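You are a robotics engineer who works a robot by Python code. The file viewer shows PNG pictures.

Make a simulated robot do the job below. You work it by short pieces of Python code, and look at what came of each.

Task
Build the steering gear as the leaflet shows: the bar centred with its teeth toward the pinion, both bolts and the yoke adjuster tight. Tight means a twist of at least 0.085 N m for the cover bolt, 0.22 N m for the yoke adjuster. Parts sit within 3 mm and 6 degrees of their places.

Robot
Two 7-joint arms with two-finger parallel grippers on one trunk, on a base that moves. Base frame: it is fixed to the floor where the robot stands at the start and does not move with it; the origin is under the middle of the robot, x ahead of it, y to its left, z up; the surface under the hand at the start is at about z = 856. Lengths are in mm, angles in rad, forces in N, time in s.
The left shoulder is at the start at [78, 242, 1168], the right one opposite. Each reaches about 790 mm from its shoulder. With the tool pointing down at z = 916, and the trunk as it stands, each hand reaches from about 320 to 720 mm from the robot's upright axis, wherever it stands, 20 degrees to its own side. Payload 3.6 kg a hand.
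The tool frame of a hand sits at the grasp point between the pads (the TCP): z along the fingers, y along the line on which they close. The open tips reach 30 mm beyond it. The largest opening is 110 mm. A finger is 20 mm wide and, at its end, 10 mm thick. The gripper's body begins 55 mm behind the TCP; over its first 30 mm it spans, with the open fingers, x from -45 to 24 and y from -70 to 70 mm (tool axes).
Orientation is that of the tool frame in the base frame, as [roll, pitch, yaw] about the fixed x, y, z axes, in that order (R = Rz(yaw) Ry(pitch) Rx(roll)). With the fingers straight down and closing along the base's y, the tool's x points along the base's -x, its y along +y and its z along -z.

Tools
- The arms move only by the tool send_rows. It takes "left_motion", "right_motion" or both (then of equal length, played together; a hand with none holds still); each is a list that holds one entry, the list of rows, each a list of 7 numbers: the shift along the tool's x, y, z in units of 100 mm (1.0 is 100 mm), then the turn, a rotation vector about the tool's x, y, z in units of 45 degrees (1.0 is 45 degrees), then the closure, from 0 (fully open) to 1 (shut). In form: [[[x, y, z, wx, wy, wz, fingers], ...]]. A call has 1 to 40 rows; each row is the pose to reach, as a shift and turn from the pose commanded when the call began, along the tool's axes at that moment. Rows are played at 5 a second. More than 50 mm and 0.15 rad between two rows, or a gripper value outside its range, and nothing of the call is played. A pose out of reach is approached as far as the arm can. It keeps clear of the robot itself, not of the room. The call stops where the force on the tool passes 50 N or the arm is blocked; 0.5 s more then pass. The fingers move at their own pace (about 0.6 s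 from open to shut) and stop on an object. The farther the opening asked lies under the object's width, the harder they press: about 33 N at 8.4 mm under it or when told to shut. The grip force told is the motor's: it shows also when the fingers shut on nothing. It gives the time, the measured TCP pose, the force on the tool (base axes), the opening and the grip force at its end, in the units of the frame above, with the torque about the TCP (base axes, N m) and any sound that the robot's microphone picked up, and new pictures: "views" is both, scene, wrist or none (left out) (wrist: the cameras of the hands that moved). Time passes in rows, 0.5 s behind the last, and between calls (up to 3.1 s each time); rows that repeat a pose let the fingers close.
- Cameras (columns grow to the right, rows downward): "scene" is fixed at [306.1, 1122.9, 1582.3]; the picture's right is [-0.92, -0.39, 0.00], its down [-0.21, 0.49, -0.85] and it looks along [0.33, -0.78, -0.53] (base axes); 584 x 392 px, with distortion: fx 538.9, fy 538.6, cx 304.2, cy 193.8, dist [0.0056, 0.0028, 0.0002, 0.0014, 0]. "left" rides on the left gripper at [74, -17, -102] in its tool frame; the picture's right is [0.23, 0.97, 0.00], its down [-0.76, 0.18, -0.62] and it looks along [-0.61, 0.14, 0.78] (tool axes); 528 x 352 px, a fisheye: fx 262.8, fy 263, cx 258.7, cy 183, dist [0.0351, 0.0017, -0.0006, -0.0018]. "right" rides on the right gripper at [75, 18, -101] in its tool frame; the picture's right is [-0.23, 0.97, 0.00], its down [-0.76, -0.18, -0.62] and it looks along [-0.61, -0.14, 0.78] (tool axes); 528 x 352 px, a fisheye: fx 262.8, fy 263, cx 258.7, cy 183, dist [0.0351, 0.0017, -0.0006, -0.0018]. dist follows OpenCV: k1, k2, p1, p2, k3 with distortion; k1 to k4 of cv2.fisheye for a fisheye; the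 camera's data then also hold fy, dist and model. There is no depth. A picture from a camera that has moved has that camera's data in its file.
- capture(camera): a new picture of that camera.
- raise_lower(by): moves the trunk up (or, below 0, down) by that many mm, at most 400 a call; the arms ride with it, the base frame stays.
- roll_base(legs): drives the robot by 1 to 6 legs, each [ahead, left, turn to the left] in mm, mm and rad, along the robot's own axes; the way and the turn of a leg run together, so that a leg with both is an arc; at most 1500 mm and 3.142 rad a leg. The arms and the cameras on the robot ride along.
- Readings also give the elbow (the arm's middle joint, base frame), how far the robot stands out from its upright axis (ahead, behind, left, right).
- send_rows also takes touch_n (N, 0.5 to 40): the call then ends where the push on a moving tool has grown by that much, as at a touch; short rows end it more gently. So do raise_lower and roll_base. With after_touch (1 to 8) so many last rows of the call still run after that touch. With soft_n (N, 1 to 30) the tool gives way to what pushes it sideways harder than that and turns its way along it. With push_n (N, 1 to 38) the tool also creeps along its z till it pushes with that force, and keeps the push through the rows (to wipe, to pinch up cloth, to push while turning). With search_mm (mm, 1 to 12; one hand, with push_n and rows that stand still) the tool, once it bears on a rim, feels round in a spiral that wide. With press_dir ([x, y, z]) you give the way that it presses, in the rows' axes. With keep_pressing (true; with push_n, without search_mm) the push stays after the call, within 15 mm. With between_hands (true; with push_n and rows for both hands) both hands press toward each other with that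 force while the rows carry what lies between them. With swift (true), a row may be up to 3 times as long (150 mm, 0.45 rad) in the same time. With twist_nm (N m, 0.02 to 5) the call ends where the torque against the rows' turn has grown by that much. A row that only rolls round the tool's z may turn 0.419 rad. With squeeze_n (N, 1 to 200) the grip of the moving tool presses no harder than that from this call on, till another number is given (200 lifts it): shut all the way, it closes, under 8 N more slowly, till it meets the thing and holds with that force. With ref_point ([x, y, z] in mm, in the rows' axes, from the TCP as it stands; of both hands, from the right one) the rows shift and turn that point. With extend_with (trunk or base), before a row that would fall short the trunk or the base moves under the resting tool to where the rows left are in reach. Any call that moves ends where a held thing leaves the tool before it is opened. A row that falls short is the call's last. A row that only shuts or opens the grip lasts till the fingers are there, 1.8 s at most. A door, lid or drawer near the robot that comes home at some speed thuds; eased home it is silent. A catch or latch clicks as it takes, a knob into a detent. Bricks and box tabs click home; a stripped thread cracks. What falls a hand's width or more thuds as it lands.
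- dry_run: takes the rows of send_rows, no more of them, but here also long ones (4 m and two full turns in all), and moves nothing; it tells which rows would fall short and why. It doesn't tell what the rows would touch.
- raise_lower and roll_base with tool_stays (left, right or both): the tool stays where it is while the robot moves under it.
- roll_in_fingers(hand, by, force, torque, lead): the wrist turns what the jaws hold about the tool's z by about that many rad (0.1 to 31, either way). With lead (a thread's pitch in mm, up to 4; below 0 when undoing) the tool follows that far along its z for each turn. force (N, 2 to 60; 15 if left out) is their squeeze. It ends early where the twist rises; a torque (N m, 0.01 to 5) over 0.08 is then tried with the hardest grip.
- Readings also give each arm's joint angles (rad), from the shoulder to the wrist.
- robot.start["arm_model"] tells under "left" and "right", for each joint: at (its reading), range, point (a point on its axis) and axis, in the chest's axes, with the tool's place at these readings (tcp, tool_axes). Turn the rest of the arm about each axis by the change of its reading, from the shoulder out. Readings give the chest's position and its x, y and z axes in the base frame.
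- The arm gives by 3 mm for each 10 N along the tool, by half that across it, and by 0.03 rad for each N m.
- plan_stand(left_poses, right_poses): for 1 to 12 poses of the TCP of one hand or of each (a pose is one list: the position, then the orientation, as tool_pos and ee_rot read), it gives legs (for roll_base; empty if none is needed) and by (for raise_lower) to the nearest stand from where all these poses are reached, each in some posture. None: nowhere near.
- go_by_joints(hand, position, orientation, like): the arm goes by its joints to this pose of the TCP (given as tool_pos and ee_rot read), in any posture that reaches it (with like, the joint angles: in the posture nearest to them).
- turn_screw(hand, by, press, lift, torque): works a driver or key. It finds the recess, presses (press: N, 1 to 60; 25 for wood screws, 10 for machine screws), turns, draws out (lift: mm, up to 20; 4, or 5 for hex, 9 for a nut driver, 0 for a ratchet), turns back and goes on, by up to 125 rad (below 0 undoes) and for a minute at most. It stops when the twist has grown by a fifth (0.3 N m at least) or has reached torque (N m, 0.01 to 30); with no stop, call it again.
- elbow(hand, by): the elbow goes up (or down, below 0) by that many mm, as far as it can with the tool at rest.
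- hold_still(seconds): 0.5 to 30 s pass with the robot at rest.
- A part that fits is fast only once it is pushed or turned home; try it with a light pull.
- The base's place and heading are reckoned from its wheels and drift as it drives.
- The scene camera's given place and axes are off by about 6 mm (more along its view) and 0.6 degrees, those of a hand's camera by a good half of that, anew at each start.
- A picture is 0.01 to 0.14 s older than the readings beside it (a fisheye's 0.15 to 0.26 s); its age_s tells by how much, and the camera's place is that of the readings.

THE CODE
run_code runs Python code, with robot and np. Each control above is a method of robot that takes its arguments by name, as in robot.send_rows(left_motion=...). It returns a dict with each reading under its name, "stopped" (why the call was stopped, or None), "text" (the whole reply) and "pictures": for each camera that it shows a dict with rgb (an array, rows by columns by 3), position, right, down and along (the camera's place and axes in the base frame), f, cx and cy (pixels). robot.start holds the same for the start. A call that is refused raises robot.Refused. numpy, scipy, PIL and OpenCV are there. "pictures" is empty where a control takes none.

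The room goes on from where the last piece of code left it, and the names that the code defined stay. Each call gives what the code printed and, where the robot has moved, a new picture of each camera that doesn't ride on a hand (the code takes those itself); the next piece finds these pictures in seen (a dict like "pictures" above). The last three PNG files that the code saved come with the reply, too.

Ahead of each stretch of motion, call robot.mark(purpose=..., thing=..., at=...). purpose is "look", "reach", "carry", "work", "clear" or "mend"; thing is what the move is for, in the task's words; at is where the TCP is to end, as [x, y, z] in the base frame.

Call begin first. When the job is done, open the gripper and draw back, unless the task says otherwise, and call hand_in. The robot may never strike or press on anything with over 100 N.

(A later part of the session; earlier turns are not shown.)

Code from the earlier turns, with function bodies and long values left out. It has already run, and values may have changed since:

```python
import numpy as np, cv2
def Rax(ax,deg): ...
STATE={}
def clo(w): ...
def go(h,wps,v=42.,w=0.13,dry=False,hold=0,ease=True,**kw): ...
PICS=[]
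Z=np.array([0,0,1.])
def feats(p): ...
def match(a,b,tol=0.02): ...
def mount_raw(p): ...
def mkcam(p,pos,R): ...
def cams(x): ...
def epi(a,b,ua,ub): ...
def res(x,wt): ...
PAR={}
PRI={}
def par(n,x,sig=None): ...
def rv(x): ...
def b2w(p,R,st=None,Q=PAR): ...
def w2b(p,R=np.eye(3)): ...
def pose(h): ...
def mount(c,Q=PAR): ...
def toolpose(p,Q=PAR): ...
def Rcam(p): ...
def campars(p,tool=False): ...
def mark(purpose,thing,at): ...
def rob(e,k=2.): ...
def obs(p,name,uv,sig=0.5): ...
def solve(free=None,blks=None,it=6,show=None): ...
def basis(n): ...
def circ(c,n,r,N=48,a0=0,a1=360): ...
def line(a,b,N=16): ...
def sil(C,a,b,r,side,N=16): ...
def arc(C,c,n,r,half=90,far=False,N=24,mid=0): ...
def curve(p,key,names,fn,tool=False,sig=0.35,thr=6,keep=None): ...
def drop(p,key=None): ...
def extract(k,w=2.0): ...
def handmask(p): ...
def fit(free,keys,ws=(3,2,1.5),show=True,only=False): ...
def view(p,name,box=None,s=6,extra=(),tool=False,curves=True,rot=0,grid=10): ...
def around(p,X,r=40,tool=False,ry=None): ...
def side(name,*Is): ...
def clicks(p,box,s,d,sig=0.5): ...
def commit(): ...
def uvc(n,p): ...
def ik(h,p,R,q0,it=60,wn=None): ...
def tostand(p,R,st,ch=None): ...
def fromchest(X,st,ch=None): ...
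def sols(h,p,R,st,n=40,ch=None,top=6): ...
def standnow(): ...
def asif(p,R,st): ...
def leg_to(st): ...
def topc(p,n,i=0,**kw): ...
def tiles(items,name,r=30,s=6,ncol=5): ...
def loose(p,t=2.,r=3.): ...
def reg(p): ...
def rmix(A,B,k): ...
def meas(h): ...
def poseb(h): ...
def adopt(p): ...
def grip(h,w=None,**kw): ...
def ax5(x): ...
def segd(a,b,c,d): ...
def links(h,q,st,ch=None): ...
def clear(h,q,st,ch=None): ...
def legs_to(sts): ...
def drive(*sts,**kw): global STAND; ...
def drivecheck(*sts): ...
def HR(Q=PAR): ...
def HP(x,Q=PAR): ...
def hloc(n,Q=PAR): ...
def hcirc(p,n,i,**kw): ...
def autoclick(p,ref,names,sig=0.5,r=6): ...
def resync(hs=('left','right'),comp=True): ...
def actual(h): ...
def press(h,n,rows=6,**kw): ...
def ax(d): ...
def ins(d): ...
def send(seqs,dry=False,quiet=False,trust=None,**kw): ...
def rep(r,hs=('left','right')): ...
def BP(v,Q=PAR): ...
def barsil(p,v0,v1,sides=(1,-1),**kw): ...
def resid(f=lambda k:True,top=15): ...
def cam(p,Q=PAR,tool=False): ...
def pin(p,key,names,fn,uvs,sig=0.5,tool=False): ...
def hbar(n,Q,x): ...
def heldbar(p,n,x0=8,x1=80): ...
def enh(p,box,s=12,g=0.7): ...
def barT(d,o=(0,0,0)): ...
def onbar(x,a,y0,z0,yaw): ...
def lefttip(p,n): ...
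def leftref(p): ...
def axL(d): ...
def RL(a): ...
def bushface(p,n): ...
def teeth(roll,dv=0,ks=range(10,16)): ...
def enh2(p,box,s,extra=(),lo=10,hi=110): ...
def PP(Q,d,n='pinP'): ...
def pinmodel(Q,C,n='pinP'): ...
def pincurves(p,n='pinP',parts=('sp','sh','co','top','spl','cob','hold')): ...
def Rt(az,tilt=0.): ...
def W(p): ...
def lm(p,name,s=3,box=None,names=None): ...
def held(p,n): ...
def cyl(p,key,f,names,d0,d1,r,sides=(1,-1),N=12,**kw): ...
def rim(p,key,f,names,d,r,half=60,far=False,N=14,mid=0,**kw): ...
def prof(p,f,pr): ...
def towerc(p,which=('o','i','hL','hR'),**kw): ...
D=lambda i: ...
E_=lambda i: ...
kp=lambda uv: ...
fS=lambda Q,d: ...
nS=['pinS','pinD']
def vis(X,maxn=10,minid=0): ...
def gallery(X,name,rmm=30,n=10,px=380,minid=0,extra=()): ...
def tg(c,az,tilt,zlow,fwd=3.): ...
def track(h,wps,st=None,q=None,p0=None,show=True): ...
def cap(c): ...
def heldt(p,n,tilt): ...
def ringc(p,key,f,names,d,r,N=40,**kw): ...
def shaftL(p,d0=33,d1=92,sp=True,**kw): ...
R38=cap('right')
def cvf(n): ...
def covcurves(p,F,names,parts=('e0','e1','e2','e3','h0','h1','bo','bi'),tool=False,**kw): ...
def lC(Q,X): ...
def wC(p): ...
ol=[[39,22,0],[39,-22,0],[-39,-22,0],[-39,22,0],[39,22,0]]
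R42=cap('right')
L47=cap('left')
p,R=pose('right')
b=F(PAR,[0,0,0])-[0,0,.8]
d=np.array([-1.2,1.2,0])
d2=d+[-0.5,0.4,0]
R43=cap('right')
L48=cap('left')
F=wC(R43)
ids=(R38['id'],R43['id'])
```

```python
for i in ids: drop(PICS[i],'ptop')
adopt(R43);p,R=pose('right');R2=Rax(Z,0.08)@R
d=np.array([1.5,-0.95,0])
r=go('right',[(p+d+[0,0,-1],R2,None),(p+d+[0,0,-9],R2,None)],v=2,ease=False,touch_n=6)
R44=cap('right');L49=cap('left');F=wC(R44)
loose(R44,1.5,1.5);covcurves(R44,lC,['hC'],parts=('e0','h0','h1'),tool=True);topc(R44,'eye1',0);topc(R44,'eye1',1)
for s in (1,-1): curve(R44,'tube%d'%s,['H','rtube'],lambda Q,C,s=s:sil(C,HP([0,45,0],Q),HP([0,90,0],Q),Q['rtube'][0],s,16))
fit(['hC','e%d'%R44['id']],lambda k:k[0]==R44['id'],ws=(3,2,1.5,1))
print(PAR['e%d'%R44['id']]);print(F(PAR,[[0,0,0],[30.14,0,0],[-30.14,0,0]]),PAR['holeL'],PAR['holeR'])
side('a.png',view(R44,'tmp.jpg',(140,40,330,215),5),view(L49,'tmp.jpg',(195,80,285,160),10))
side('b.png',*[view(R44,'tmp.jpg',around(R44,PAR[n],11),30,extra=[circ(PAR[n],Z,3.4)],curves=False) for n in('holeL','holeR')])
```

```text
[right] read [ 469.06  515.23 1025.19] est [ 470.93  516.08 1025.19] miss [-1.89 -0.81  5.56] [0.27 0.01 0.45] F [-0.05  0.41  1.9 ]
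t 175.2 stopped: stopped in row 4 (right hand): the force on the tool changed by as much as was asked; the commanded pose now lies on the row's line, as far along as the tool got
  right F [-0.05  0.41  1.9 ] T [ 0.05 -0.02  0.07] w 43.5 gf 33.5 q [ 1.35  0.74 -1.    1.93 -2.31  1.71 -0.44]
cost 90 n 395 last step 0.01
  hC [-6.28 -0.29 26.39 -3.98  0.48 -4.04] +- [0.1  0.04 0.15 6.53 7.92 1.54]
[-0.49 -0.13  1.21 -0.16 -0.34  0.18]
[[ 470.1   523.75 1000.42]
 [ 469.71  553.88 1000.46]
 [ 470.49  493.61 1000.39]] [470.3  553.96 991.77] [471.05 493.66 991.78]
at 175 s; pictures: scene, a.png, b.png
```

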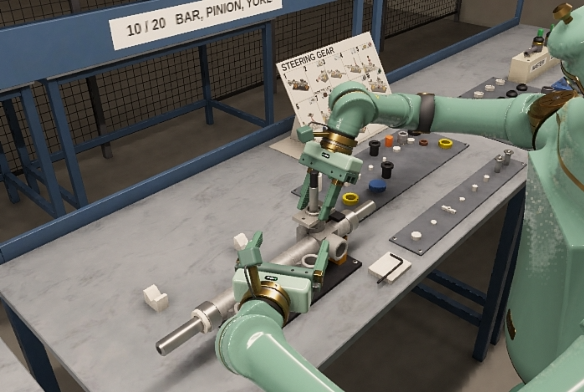

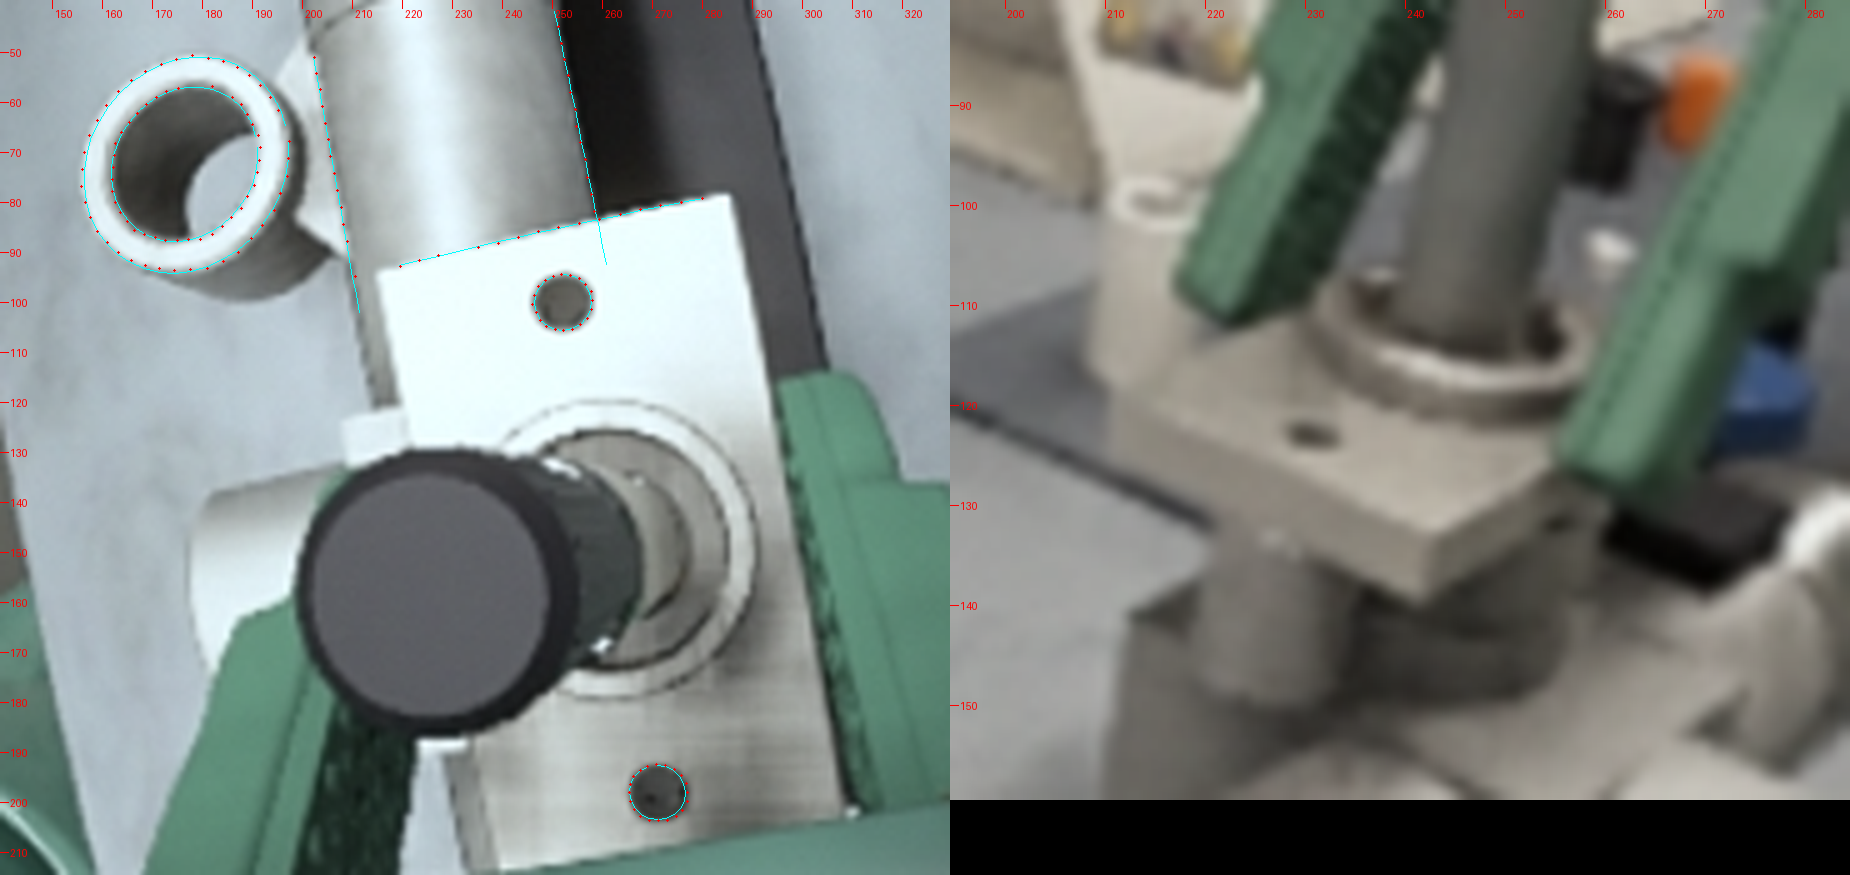

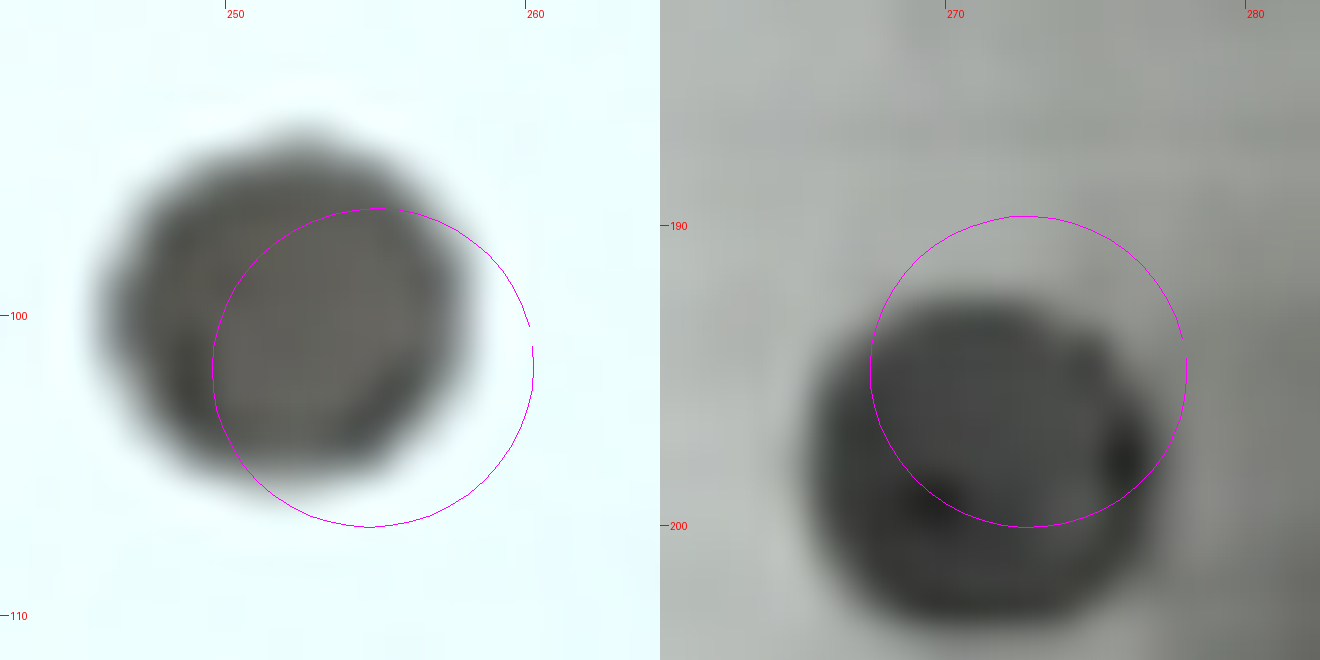

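```python
p,R=pose('right')
mark('work','cover plate',p+[.5,0,-.5])
r=send({'right':[(p+[.65,0,0.3],R,1.),(p+[.65,0,-1.5],R,1.),(p+[.65,0,-3.5],R,1.)]})
R45=cap('right');L50=cap('left');F=wC(R45)
loose(R45,1.5,2.5);covcurves(R45,lC,['hC'],parts=('e0','h0','h1'),tool=True);topc(R45,'eye1',0);topc(R45,'eye1',1)
for s in (1,-1): curve(R45,'tube%d'%s,['H','rtube'],lambda Q,C,s=s:sil(C,HP([0,45,0],Q),HP([0,90,0],Q),Q['rtube'][0],s,16))
fit(['hC','e%d'%R45['id']],lambda k:k[0]==R45['id'],ws=(3,2,1.5,1))
print(PAR['e%d'%R45['id']]);print(F(PAR,[[0,0,0],[30.14,0,0],[-30.14,0,0]]),PAR['holeL'],PAR['holeR'])
side('a.png',view(R45,'tmp.jpg',(140,40,330,215),5),view(L50,'tmp.jpg',(195,80,285,160),10))
```

```text
[right] read [ 471.39  514.75 1025.99] est [ 471.58  516.08 1021.69] miss [-0.21 -1.32  4.3 ] [ 0.27 -0.09  0.39] F [1.24 0.68 6.9 ]
t 176.4 stopped: None
  right F [1.24 0.68 6.9 ] T [0.32 0.03 0.  ] w 43.5 gf 32.9 q [ 1.35  0.75 -1.    1.93 -2.31  1.7  -0.44]
cost 99 n 450 last step 0.01
  hC [-6.26 -0.28 26.36 -4.44  2.6  -3.58] +- [0.09 0.04 0.14 6.37 7.68 1.45]
[ 0.23  1.08  0.26 -0.13 -0.5   0.27]
[[ 471.27  523.75 1000.35]
 [ 470.66  553.89 1000.46]
 [ 471.89  493.62 1000.23]] [470.3  553.96 991.77] [471.05 493.66 991.78]
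at 176 s; pictures: scene, a.png
```

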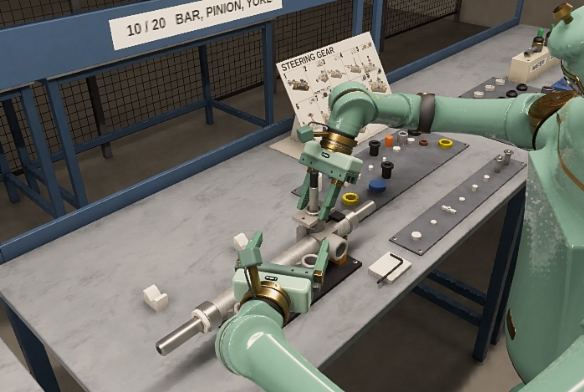

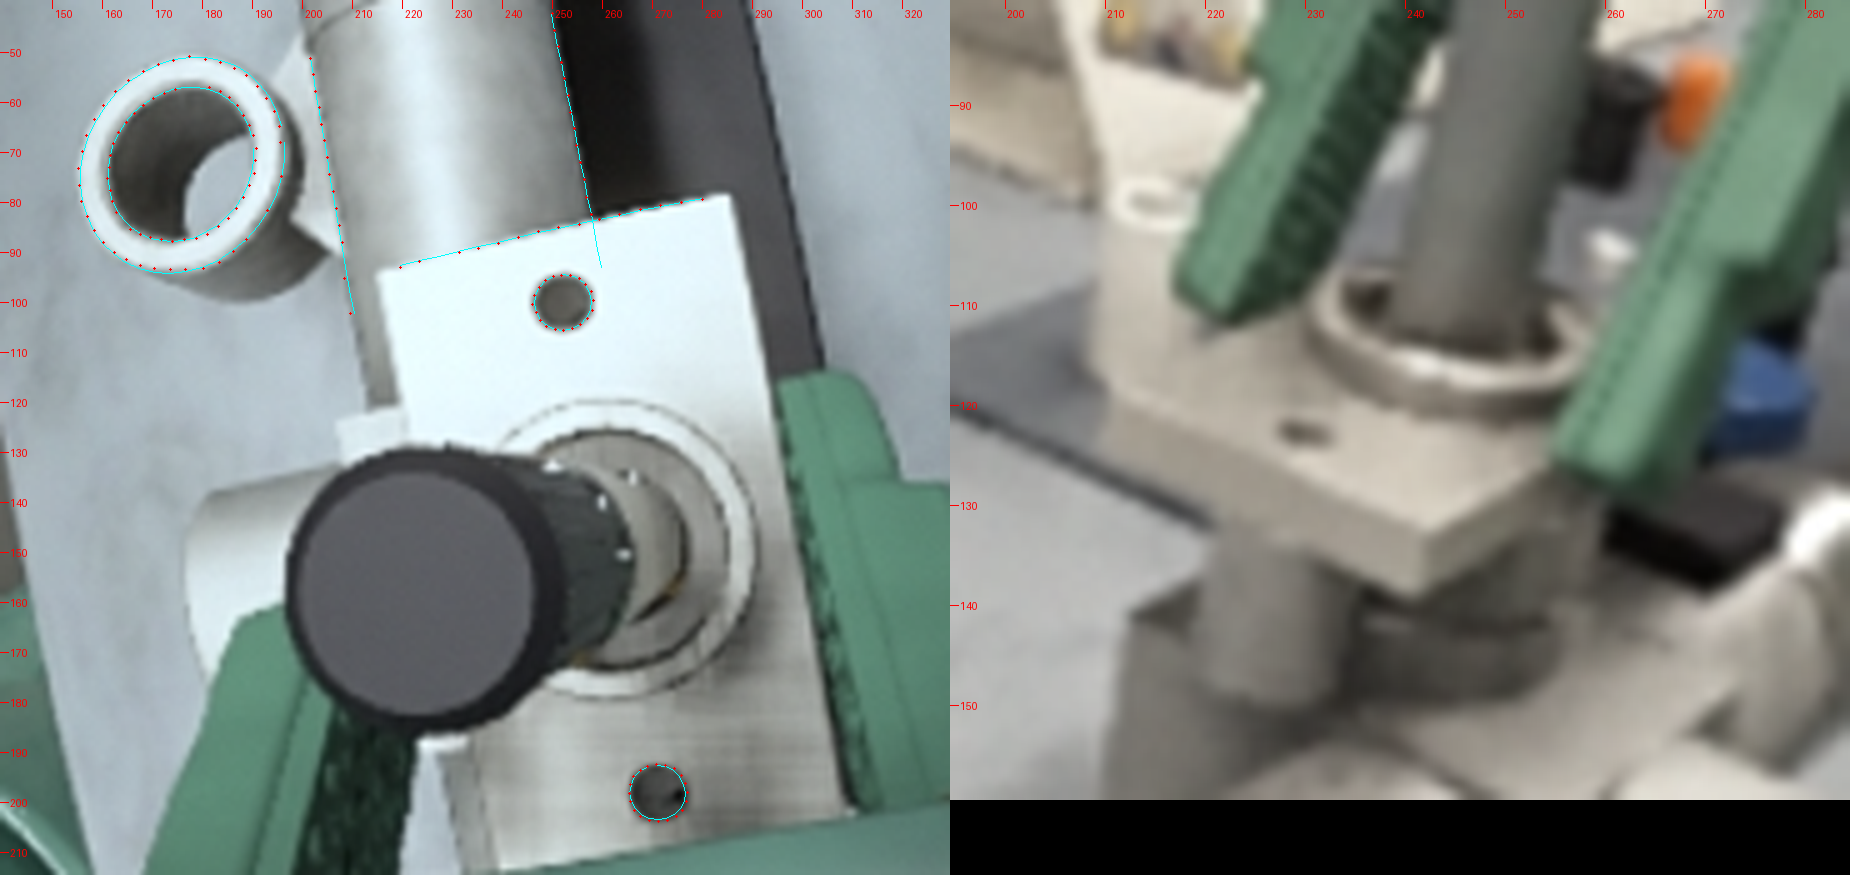

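```python
p,R=pose('right')
mark('clear','cover plate',p+[0,0,3])
r=send({'right':[(p+[0,0,3],R,1.),(p+[0,0,3.2],R,clo(58)),(p+[0,0,3.2],R,clo(58))]})
R46=cap('right');L51=cap('left')
loose(R46,1.5,1.5);topc(R46,'eye1',0);topc(R46,'eye1',1)
for s in (1,-1): curve(R46,'tube%d'%s,['H','rtube'],lambda Q,C,s=s:sil(C,HP([0,45,0],Q),HP([0,90,0],Q),Q['rtube'][0],s,16))
par('covS',[470.8,523.8,1000,np.pi/2*1e3+13],[2,2,1,30]);covcurves(R46,cvf('covS'),['covS'],parts=('e0','h0','h1'))
for i,s in((2,1),(3,-1)): curve(R46,'cov_e%d'%i,['covS','covD'],lambda Q,C,s=s:cvf('covS')(Q,line([-30,s*Q['covD'][1],0],[35,s*Q['covD'][1],0],20)),keep=lambda uv:(uv[:,1]<125)|(uv[:,0]>280)|(uv[:,1]>193))
fit(['covS','e%d'%R46['id']],lambda k:k[0]==R46['id'],ws=(3,2,1.5,1))
print(cvf('covS')(PAR,[[30.14,0,0],[-30.14,0,0]]),PAR['holeL'],PAR['holeR'])
view(R46,'a.png',(140,40,330,215),5)
gallery(PAR['bolt1']-[0,0,6],'b.png',rmm=22,n=10)
gallery((PAR['keyL']+PAR['keyS'])/2,'c.png',rmm=70,n=10,minid=20)
```

```text
[right] read [ 470.42  515.87 1025.8 ] est [ 471.47  516.06 1024.98] miss [-1.17 -0.19  0.9 ] [-0.19  0.16  0.43] F [ 0.1   0.57 -0.1 ]
t 177.2 stopped: None
  right F [ 0.1   0.57 -0.1 ] T [-0.01 -0.    0.  ] w 58.6 gf 0.1 q [ 1.36  0.74 -1.    1.93 -2.31  1.71 -0.44]
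cost 43 n 180 last step 0.01
  covS [ 470.92  523.66  999.17 1588.24] +- [0.17 0.2  0.45 2.29]
[[470.4  553.79 999.17]
 [471.45 493.52 999.17]] [470.3  553.96 991.77] [471.05 493.66 991.78]
at 177 s; pictures: scene, a.png, b.png, c.png
```

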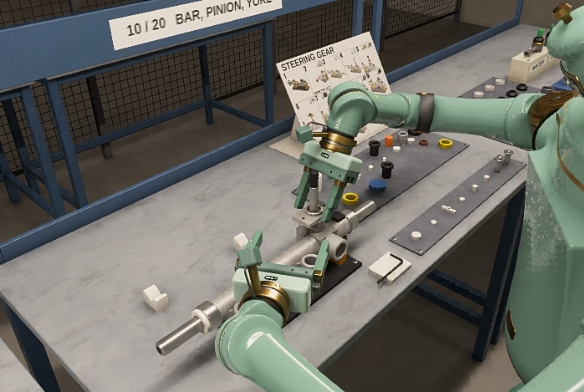

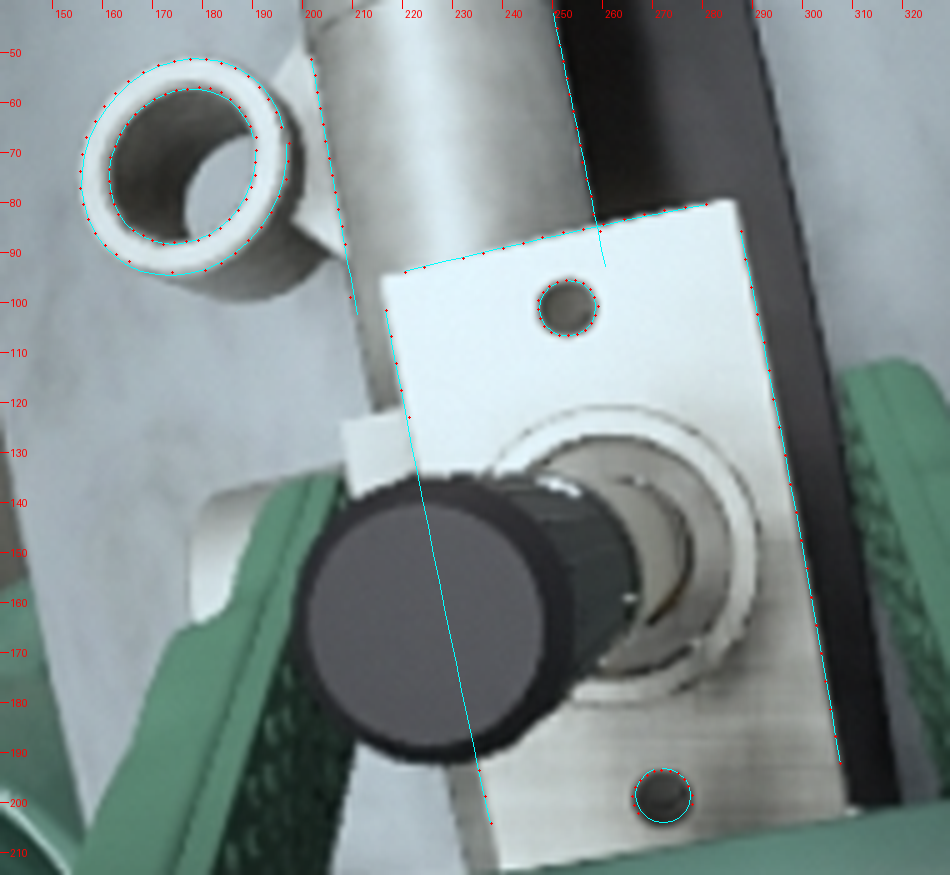

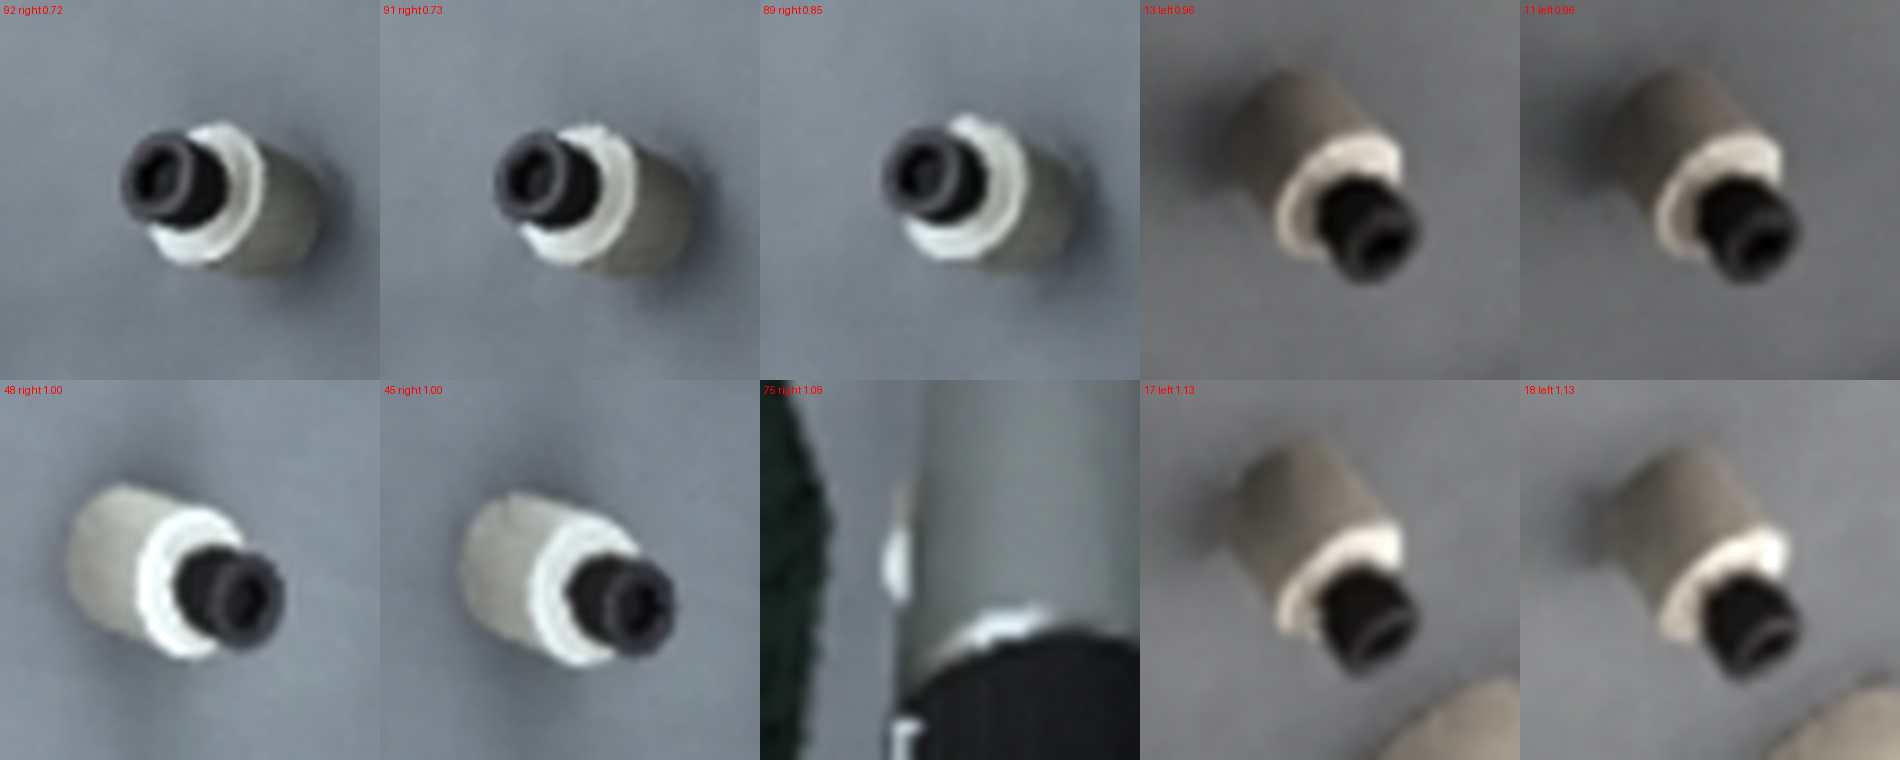

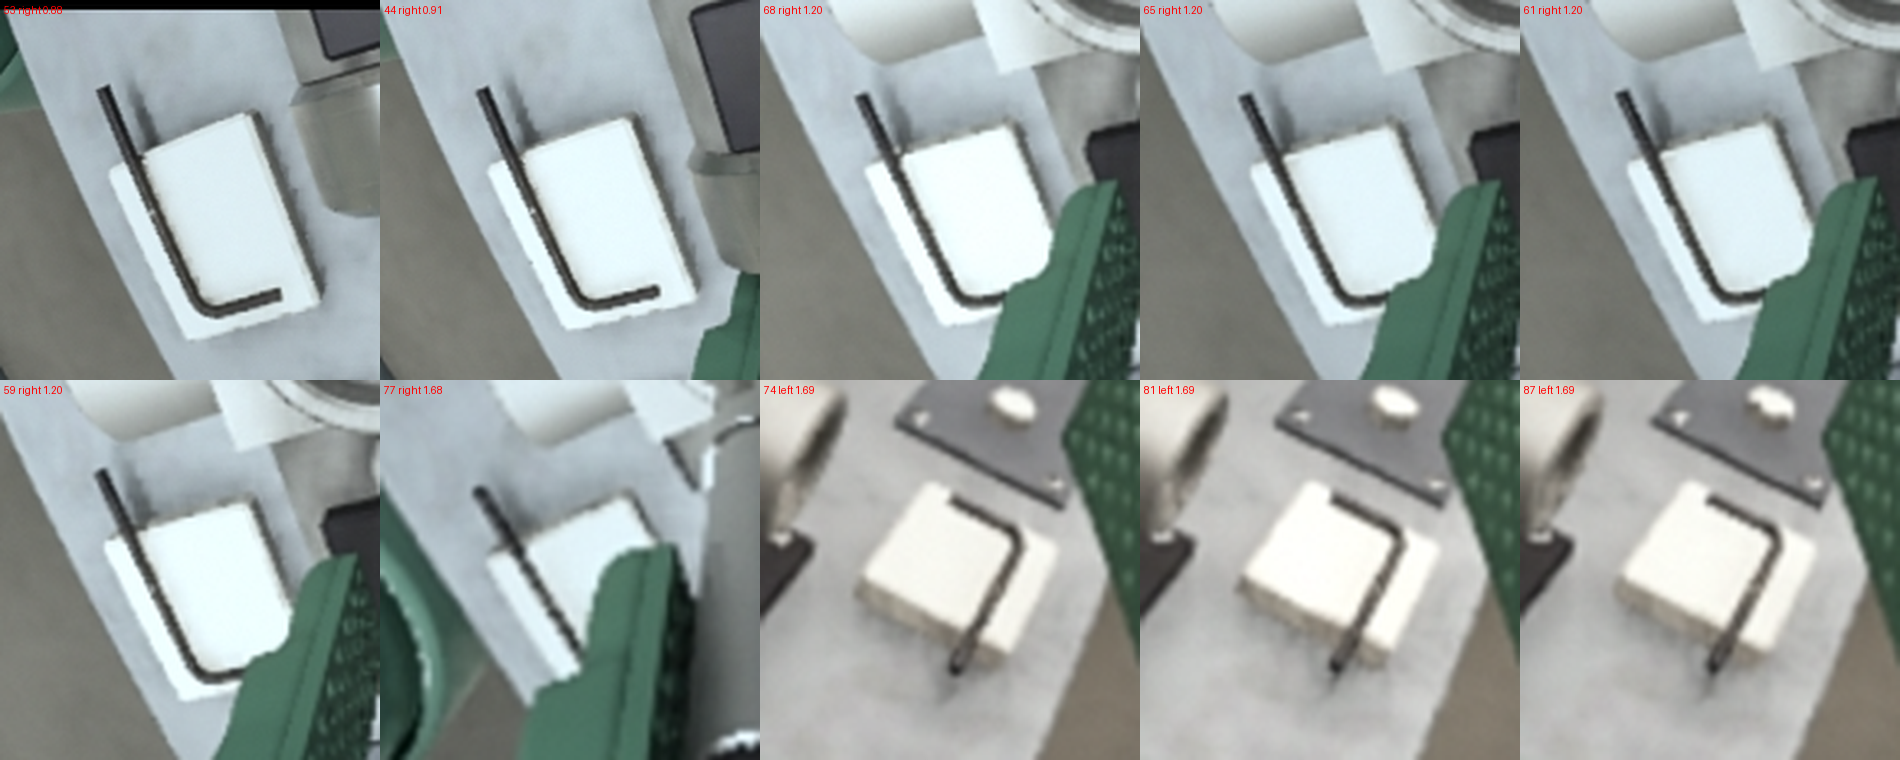

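```python
par('boltD',[5,6,7.2,7.6],[.5,1,2,1])  # head r, head height, holder top depth, holder r
def bf(n): return lambda Q,d:Q[n][:3]-Z*d
BD=lambda i:(lambda Q:Q['boltD'][i])
def boltcurves(p,n,hold=True):
    f=bf(n);ns=[n,'boltD']
    rim(p,n+'_t',f,ns,0.4,BD(0),half=80,far=True);rim(p,n+'_b',f,ns,BD(1),BD(0),half=70)
    if hold: rim(p,n+'_h',f,ns,BD(2),BD(3),half=80)
for i in (89,13,48,45):
    for n in('bolt1','bolt2'): boltcurves(PICS[i],n)
fit(['bolt1','bolt2','boltD'],lambda k:k[1].startswith('bolt'),ws=(2,1.5,1))
tiles([(PICS[i],n) for n in('bolt1','bolt2') for i in (89,13,48,45)],'a.png',r=16,s=14,ncol=4)
p,R=pose('right')
for n,az,h in(('bolt2',50,'holeR'),('bolt1',-50,'holeL')):
    g,Rg=tg(PAR[n],az*0.6,15,869.5,fwd=4);t,R2=tg(PAR[h],az,15,1007,fwd=4)
    print(n);track('right',[(p+R@[-18,0,-38],R,None),(g+[0,0,50],Rg,None),(g,Rg,None),(g+[0,0,50],Rg,None),(t+[0,-60,120],R2,None),(t+[0,0,120],R2,None),(t,R2,None)])
```

```text
cost 113 n 290 last step 0.01
  bolt1 [636.05 210.69 876.19] +- [0.1  0.13 0.22]
  bolt2 [636.62 166.09 876.1 ] +- [0.09 0.12 0.22]
  boltD [4.97 4.38 7.38 7.78] +- [0.12 0.38 0.38 0.18]
bolt2
[ 472.  481. 1049.] margin (np.float64(0.51), 4, np.float64(0.0)) q [ 1.37  0.85 -0.95  2.01 -2.24  1.75 -0.46] elbow [ 473.  119. 1102.] (24, 'palm', 'pinion')
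[635. 165. 951.] margin (np.float64(0.44), 4, np.float64(0.0)) q [ 0.96  1.52 -0.87  1.78 -2.14  1.5  -0.09] elbow [ 382.  -58. 1154.] (64, 'palm', 'pinion')
[635. 165. 901.] margin (np.float64(0.73), 5, np.float64(0.0)) q [ 0.88  1.49 -0.93  1.75 -2.13  1.34 -0.02] elbow [ 385.  -54. 1142.] (84, 'palm', 'bench')
[635. 165. 951.] margin (np.float64(0.72), 5, np.float64(0.0)) q [ 0.96  1.52 -0.87  1.78 -2.14  1.5  -0.09] elbow [ 382.  -58. 1154.] (109, 'palm', 'bench')
[ 470.  432. 1158.] margin (np.float64(0.32), 5, np.float64(0.0)) q [ 1.78  0.76 -1.02  1.94 -2.54  2.52 -0.11] elbow [ 482.  151. 1191.] (119, 'palm', 'pinion')
[ 470.  492. 1158.] margin (np.float64(0.26), 5, np.float64(0.0)) q [ 1.8   0.59 -1.07  1.77 -2.6   2.49 -0.09] elbow [ 481.  207. 1197.] (110, 'palm', 'pinion')
[ 470.  492. 1038.] margin (np.float64(0.16), 5, np.float64(0.0)) q [ 1.48  0.63 -1.06  1.93 -2.7   2.28  0.06] elbow [ 479.  190. 1112.] (11, 'palm', 'pinion')
bolt1
[ 472.  481. 1049.] margin (np.float64(0.51), 4, np.float64(0.0)) q [ 1.37  0.85 -0.95  2.01 -2.24  1.75 -0.46] elbow [ 473.  119. 1102.] (24, 'palm', 'pinion')
[634. 212. 951.] margin (np.float64(0.16), 5, np.float64(0.0)) q [ 1.11  1.25 -0.9   1.77 -2.7   2.06  0.86] elbow [ 426.    1. 1109.] (54, 'palm', 'pinion')
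[634. 212. 901.] margin (np.float64(0.17), 5, np.float64(0.0)) q [ 0.98  1.22 -0.88  1.73 -2.69  1.91  0.95] elbow [ 422.    2. 1091.] (84, 'palm', 'bench')
[634. 212. 951.] margin (np.float64(0.16), 5, np.float64(0.0)) q [ 1.1   1.25 -0.9   1.77 -2.7   2.06  0.86] elbow [ 426.    1. 1109.] (109, 'palm', 'bench')
[ 469.  496. 1158.] margin (np.float64(0.0), 6, np.float64(0.0)) q [ 2.04  0.41 -1.44  1.49 -2.75  2.86  1.27] elbow [ 459.  257. 1259.] (82, 'palm', 'pinion')
[ 469.  556. 1158.] margin (np.float64(0.0), 6, np.float64(0.0)) q [ 2.02  0.2  -1.43  1.21 -2.83  2.85  1.19] elbow [ 435.  316. 1258.] (105, 'palm', 'pinion')
[ 469.  556. 1038.] margin (np.float64(0.0), 5, np.float64(0.0)) q [ 1.72  0.26 -1.37  1.38 -2.86  2.63  1.47] elbow [ 453.  310. 1167.] (11, 'palm', 'pinion')
at 177 s; pictures: a.png
```

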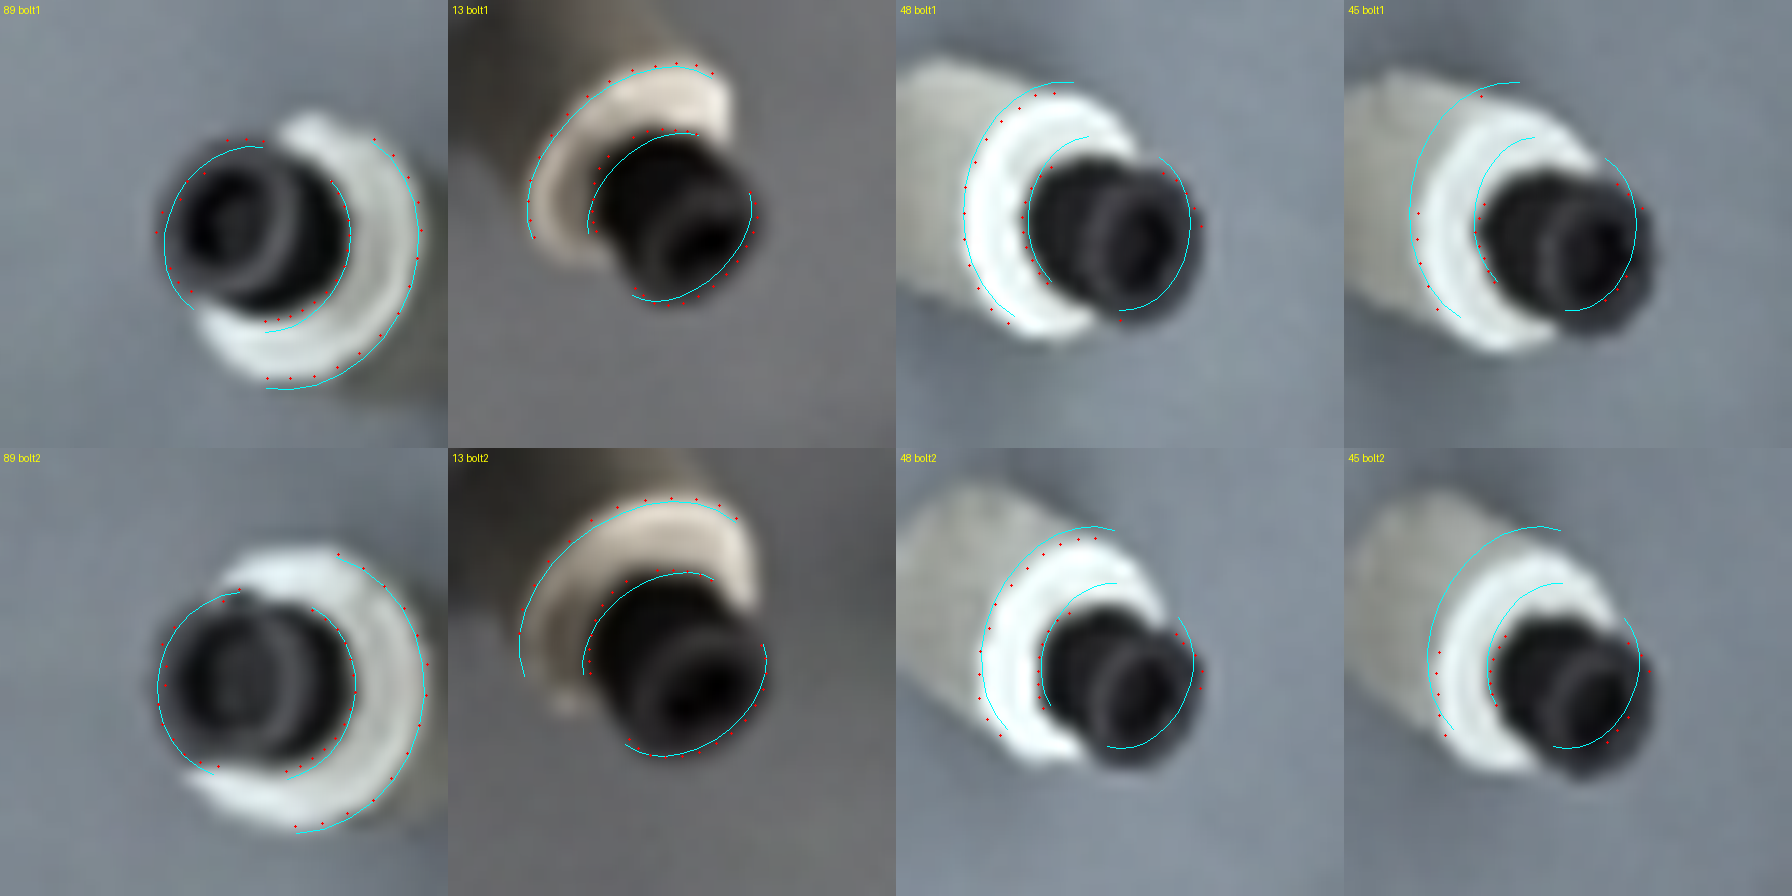

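```python
adopt(R46);p,R=pose('right')
g,Rg=tg(PAR['bolt2'],50,0,871.5)
mark('reach','cover bolt',g)
r=go('right',[(p+R@[-18,0,-38],R,None),(np.array([560,310,1020.]),rmix(R,Rg,.6),clo(36)),(g+[-10,20,70],Rg,clo(28)),(g+[0,0,22],Rg,clo(26))],v=47,w=.14,hold=1)
R47=cap('right');L52=cap('left')
loose(R47,1.5,1.5)
lm(R47,'a.png',5,(130,0,400,220))
```

```text
[right] read [636.14 166.73 924.42] est [636.47 166.28 923.64] miss [-0.47  0.65  1.12] [-0.04  0.13  0.29] F [-0.22  0.02  0.  ]
t 179.9 stopped: None
  right F [-0.22  0.02  0.  ] T [-0.    0.01 -0.04] w 26.2 gf 0.0 q [ 1.24  1.35 -1.13  1.56 -2.26  1.85 -0.65]
at 180 s; pictures: scene, a.png
```

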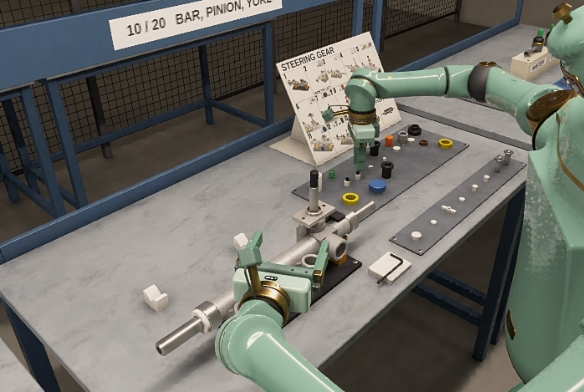

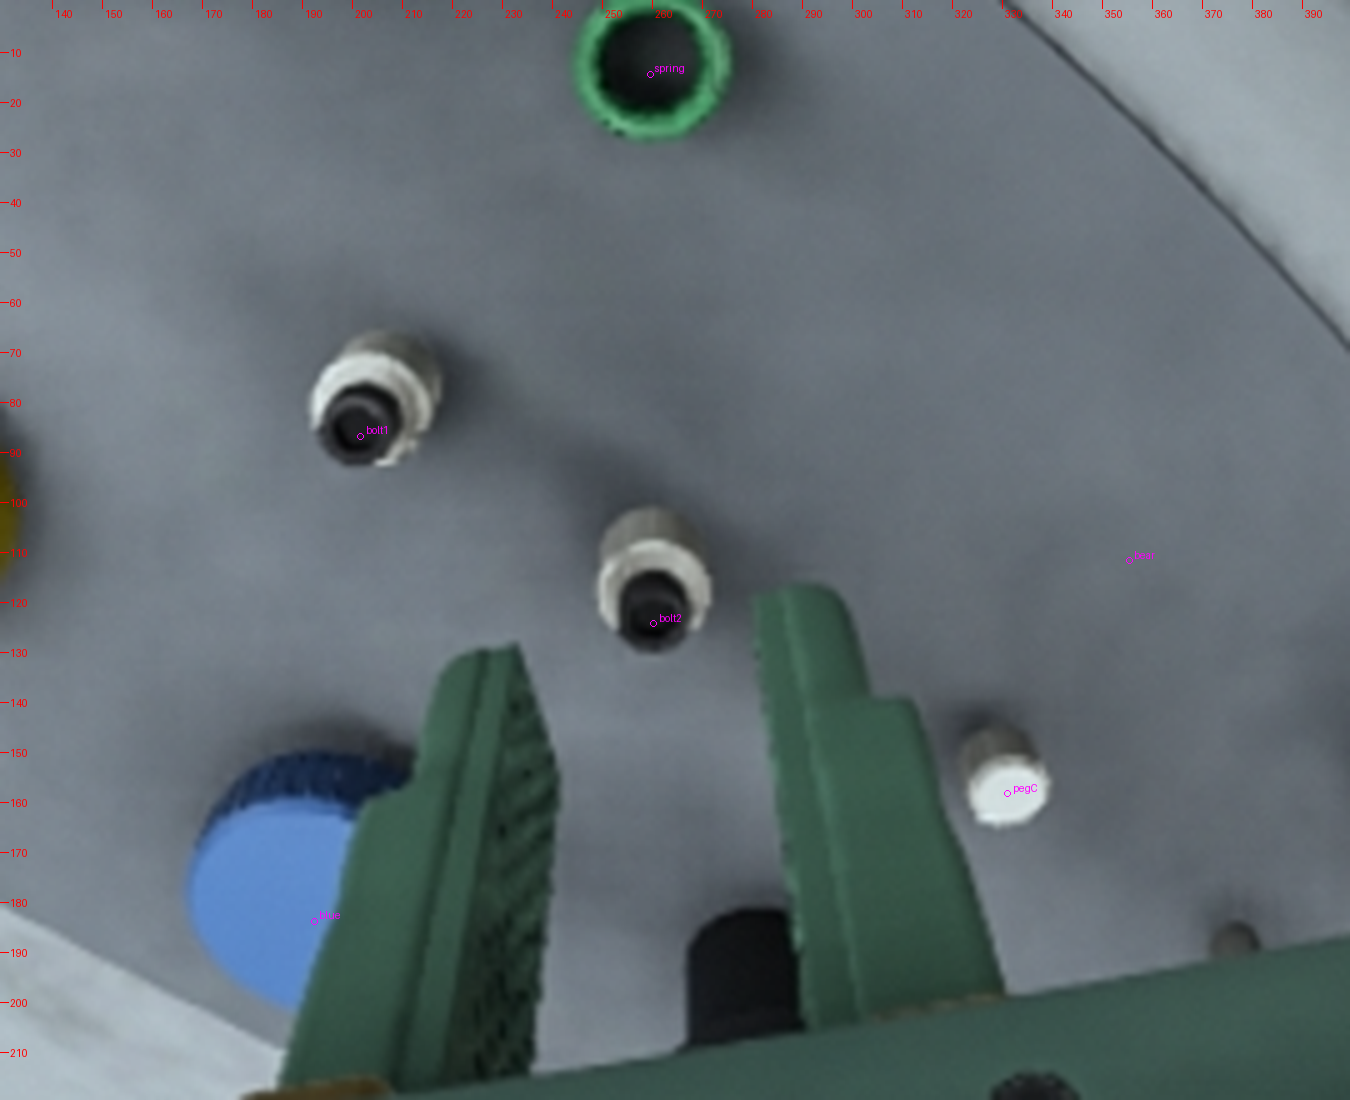

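```python
for i in (45,48):
    for n in('bolt1','bolt2'): drop(PICS[i],n)
clicks(R47,(130,0),5,dict(pegC=(1008,794),spring=(652,65)),0.6);commit()
for n in('bolt1','bolt2'): boltcurves(R47,n)
topc(R47,'blue',0,keep=lambda uv:uv[:,1]>157)
fit(['bolt1','bolt2','boltD','spring','e%d'%R47['id']],lambda k:k[1].startswith('bolt') or k[0]==R47['id'],ws=(2,1.5,1));print(PAR['e%d'%R47['id']])
adopt(R47)
g,Rg=tg(PAR['bolt2'],50,0,PAR['bolt2'][2]-5.0)
r=go('right',[(g,Rg,clo(20))],v=12)
R48=cap('right');loose(R48,.7,1)
for n in('bolt1','bolt2'): boltcurves(R48,n)
fit(['e%d'%R48['id']],lambda k:k[0]==R48['id'],ws=(2,1.5,1.));print(PAR['e%d'%R48['id']]);t,R=toolpose(R48);print('in tool',R.T@(PAR['bolt2'][:3]-t))
view(R48,'a.png',(170,70,320,180),8)
```

```text
cost 66 n 309 last step 0.01
  bolt1 [636.03 211.6  875.66] +- [0.1  0.13 0.24]
  bolt2 [636.62 166.5  875.8 ] +- [0.09 0.1  0.22]
  boltD [4.85 4.91 7.82 7.81] +- [0.09 0.37 0.33 0.11]
  spring [691.96 208.61 873.29] +- [0.28 0.31 0.76]
[-0.15  0.21  0.33 -0.09  0.32 -0.83]
  [right] read [637.55 165.92 899.72] est [636.71 166.44 900.51] miss [ 0.92 -0.6  -0.88] [-0.13  0.2   0.23] F [-0.19 -0.07 -0.6 ]
t 181.0 stopped: None
  right F [-0.19 -0.07 -0.6 ] T [-0.01  0.01  0.  ] w 21.1 gf 0.0 q [ 1.18  1.33 -1.14  1.54 -2.24  1.77 -0.63]
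cost 10 n 83 last step 0.00
[ 0.01 -0.68  0.94 -0.14 -0.01 -0.23]
in tool [ 0.53 -0.55 25.65]
at 181 s; pictures: scene, a.png
```

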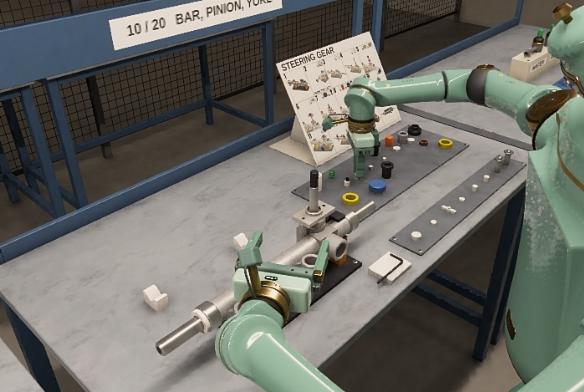

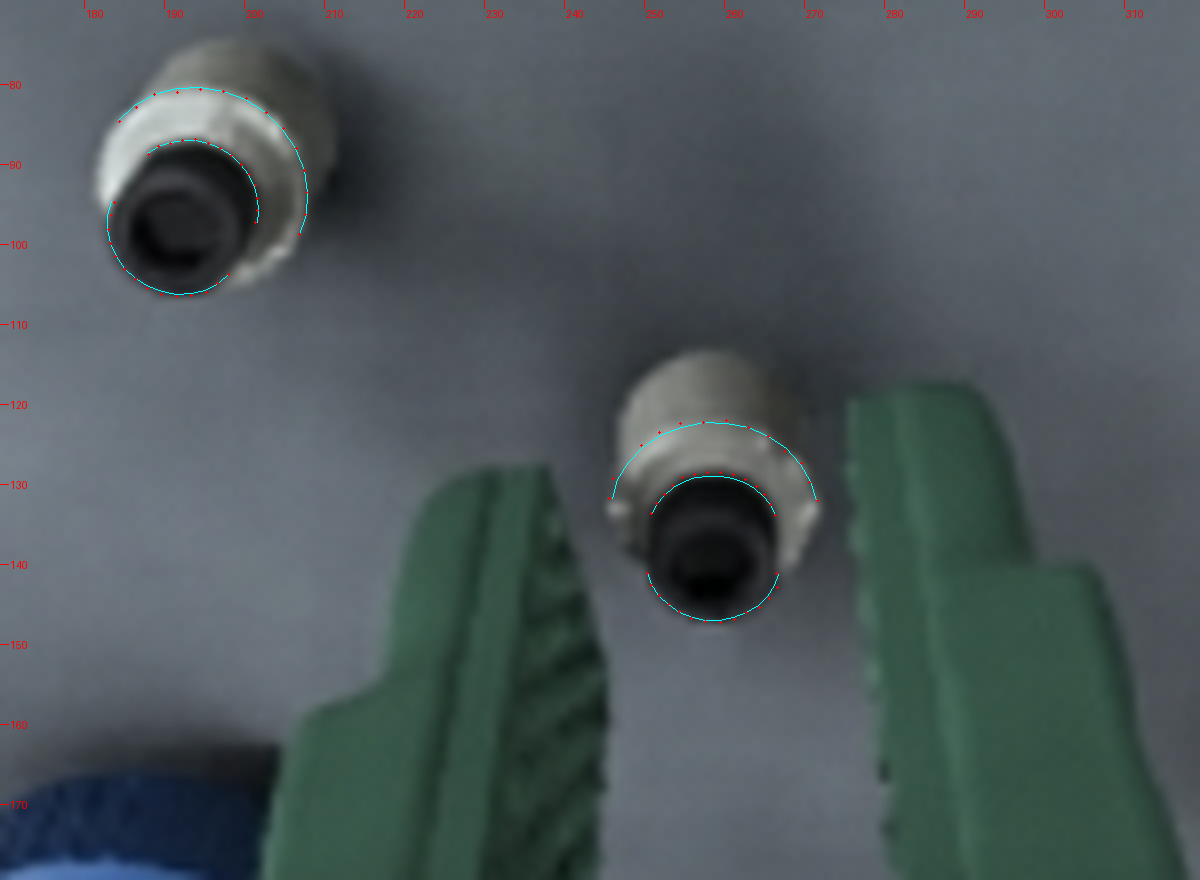

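```python
adopt(R48);p,R=pose('right');p=p+R@[.5,-.5,.9]
r=send({'right':[(p,R,clo(19)),(p,R,1.)]})
w=STATE['right_width']
HR_=cvf('covS')(PAR,[-30.14,0,0]);HL_=cvf('covS')(PAR,[30.14,0,0])
if 6<w<11:
    tgt=HR_+[0,0,4.5+46.7]
    mark('carry','cover bolt',HR_+[0,0,40])
    r=go('right',[(p+[0,0,32],R,None),(p+[-30,60,110],R,None),(tgt+[25,-70,22],R,None),(tgt+[4,-10,8],R,None),(tgt,R,None)],v=45,hold=1)
R49=cap('right');L53=cap('left')
side('a.png',view(R49,'tmp.jpg',(170,50,320,180),7,extra=[circ(HR_,Z,3.3)]),view(L53,'tmp.jpg',(215,70,285,150),11,extra=[circ(HR_,Z,3.3)]))
```

```text
[right] read [635.51 166.18 900.52] est [636.66 166.46 900.55] miss [-1.16 -0.26 -0.03] [ 0.25 -0.22 -0.03] F [-0.2  -0.61  3.6 ]
t 181.7 stopped: None
  right F [-0.2  -0.61  3.6 ] T [-0.05  0.    0.02] w 8.6 gf 32.4 q [ 1.18  1.34 -1.13  1.55 -2.23  1.76 -0.62]
  [right] read [ 470.81  494.94 1047.67] est [ 471.26  493.95 1049.56] miss [-0.61  1.42 -2.7 ] [-0.17 -0.09  0.14] F [ 0.53  0.31 -0.3 ]
t 184.5 stopped: None
  right F [ 0.53  0.31 -0.3 ] T [-0.03  0.01  0.04] w 8.6 gf 32.4 q [ 1.7   0.57 -1.31  1.67 -2.42  2.31 -0.01]
at 185 s; pictures: scene, a.png
```

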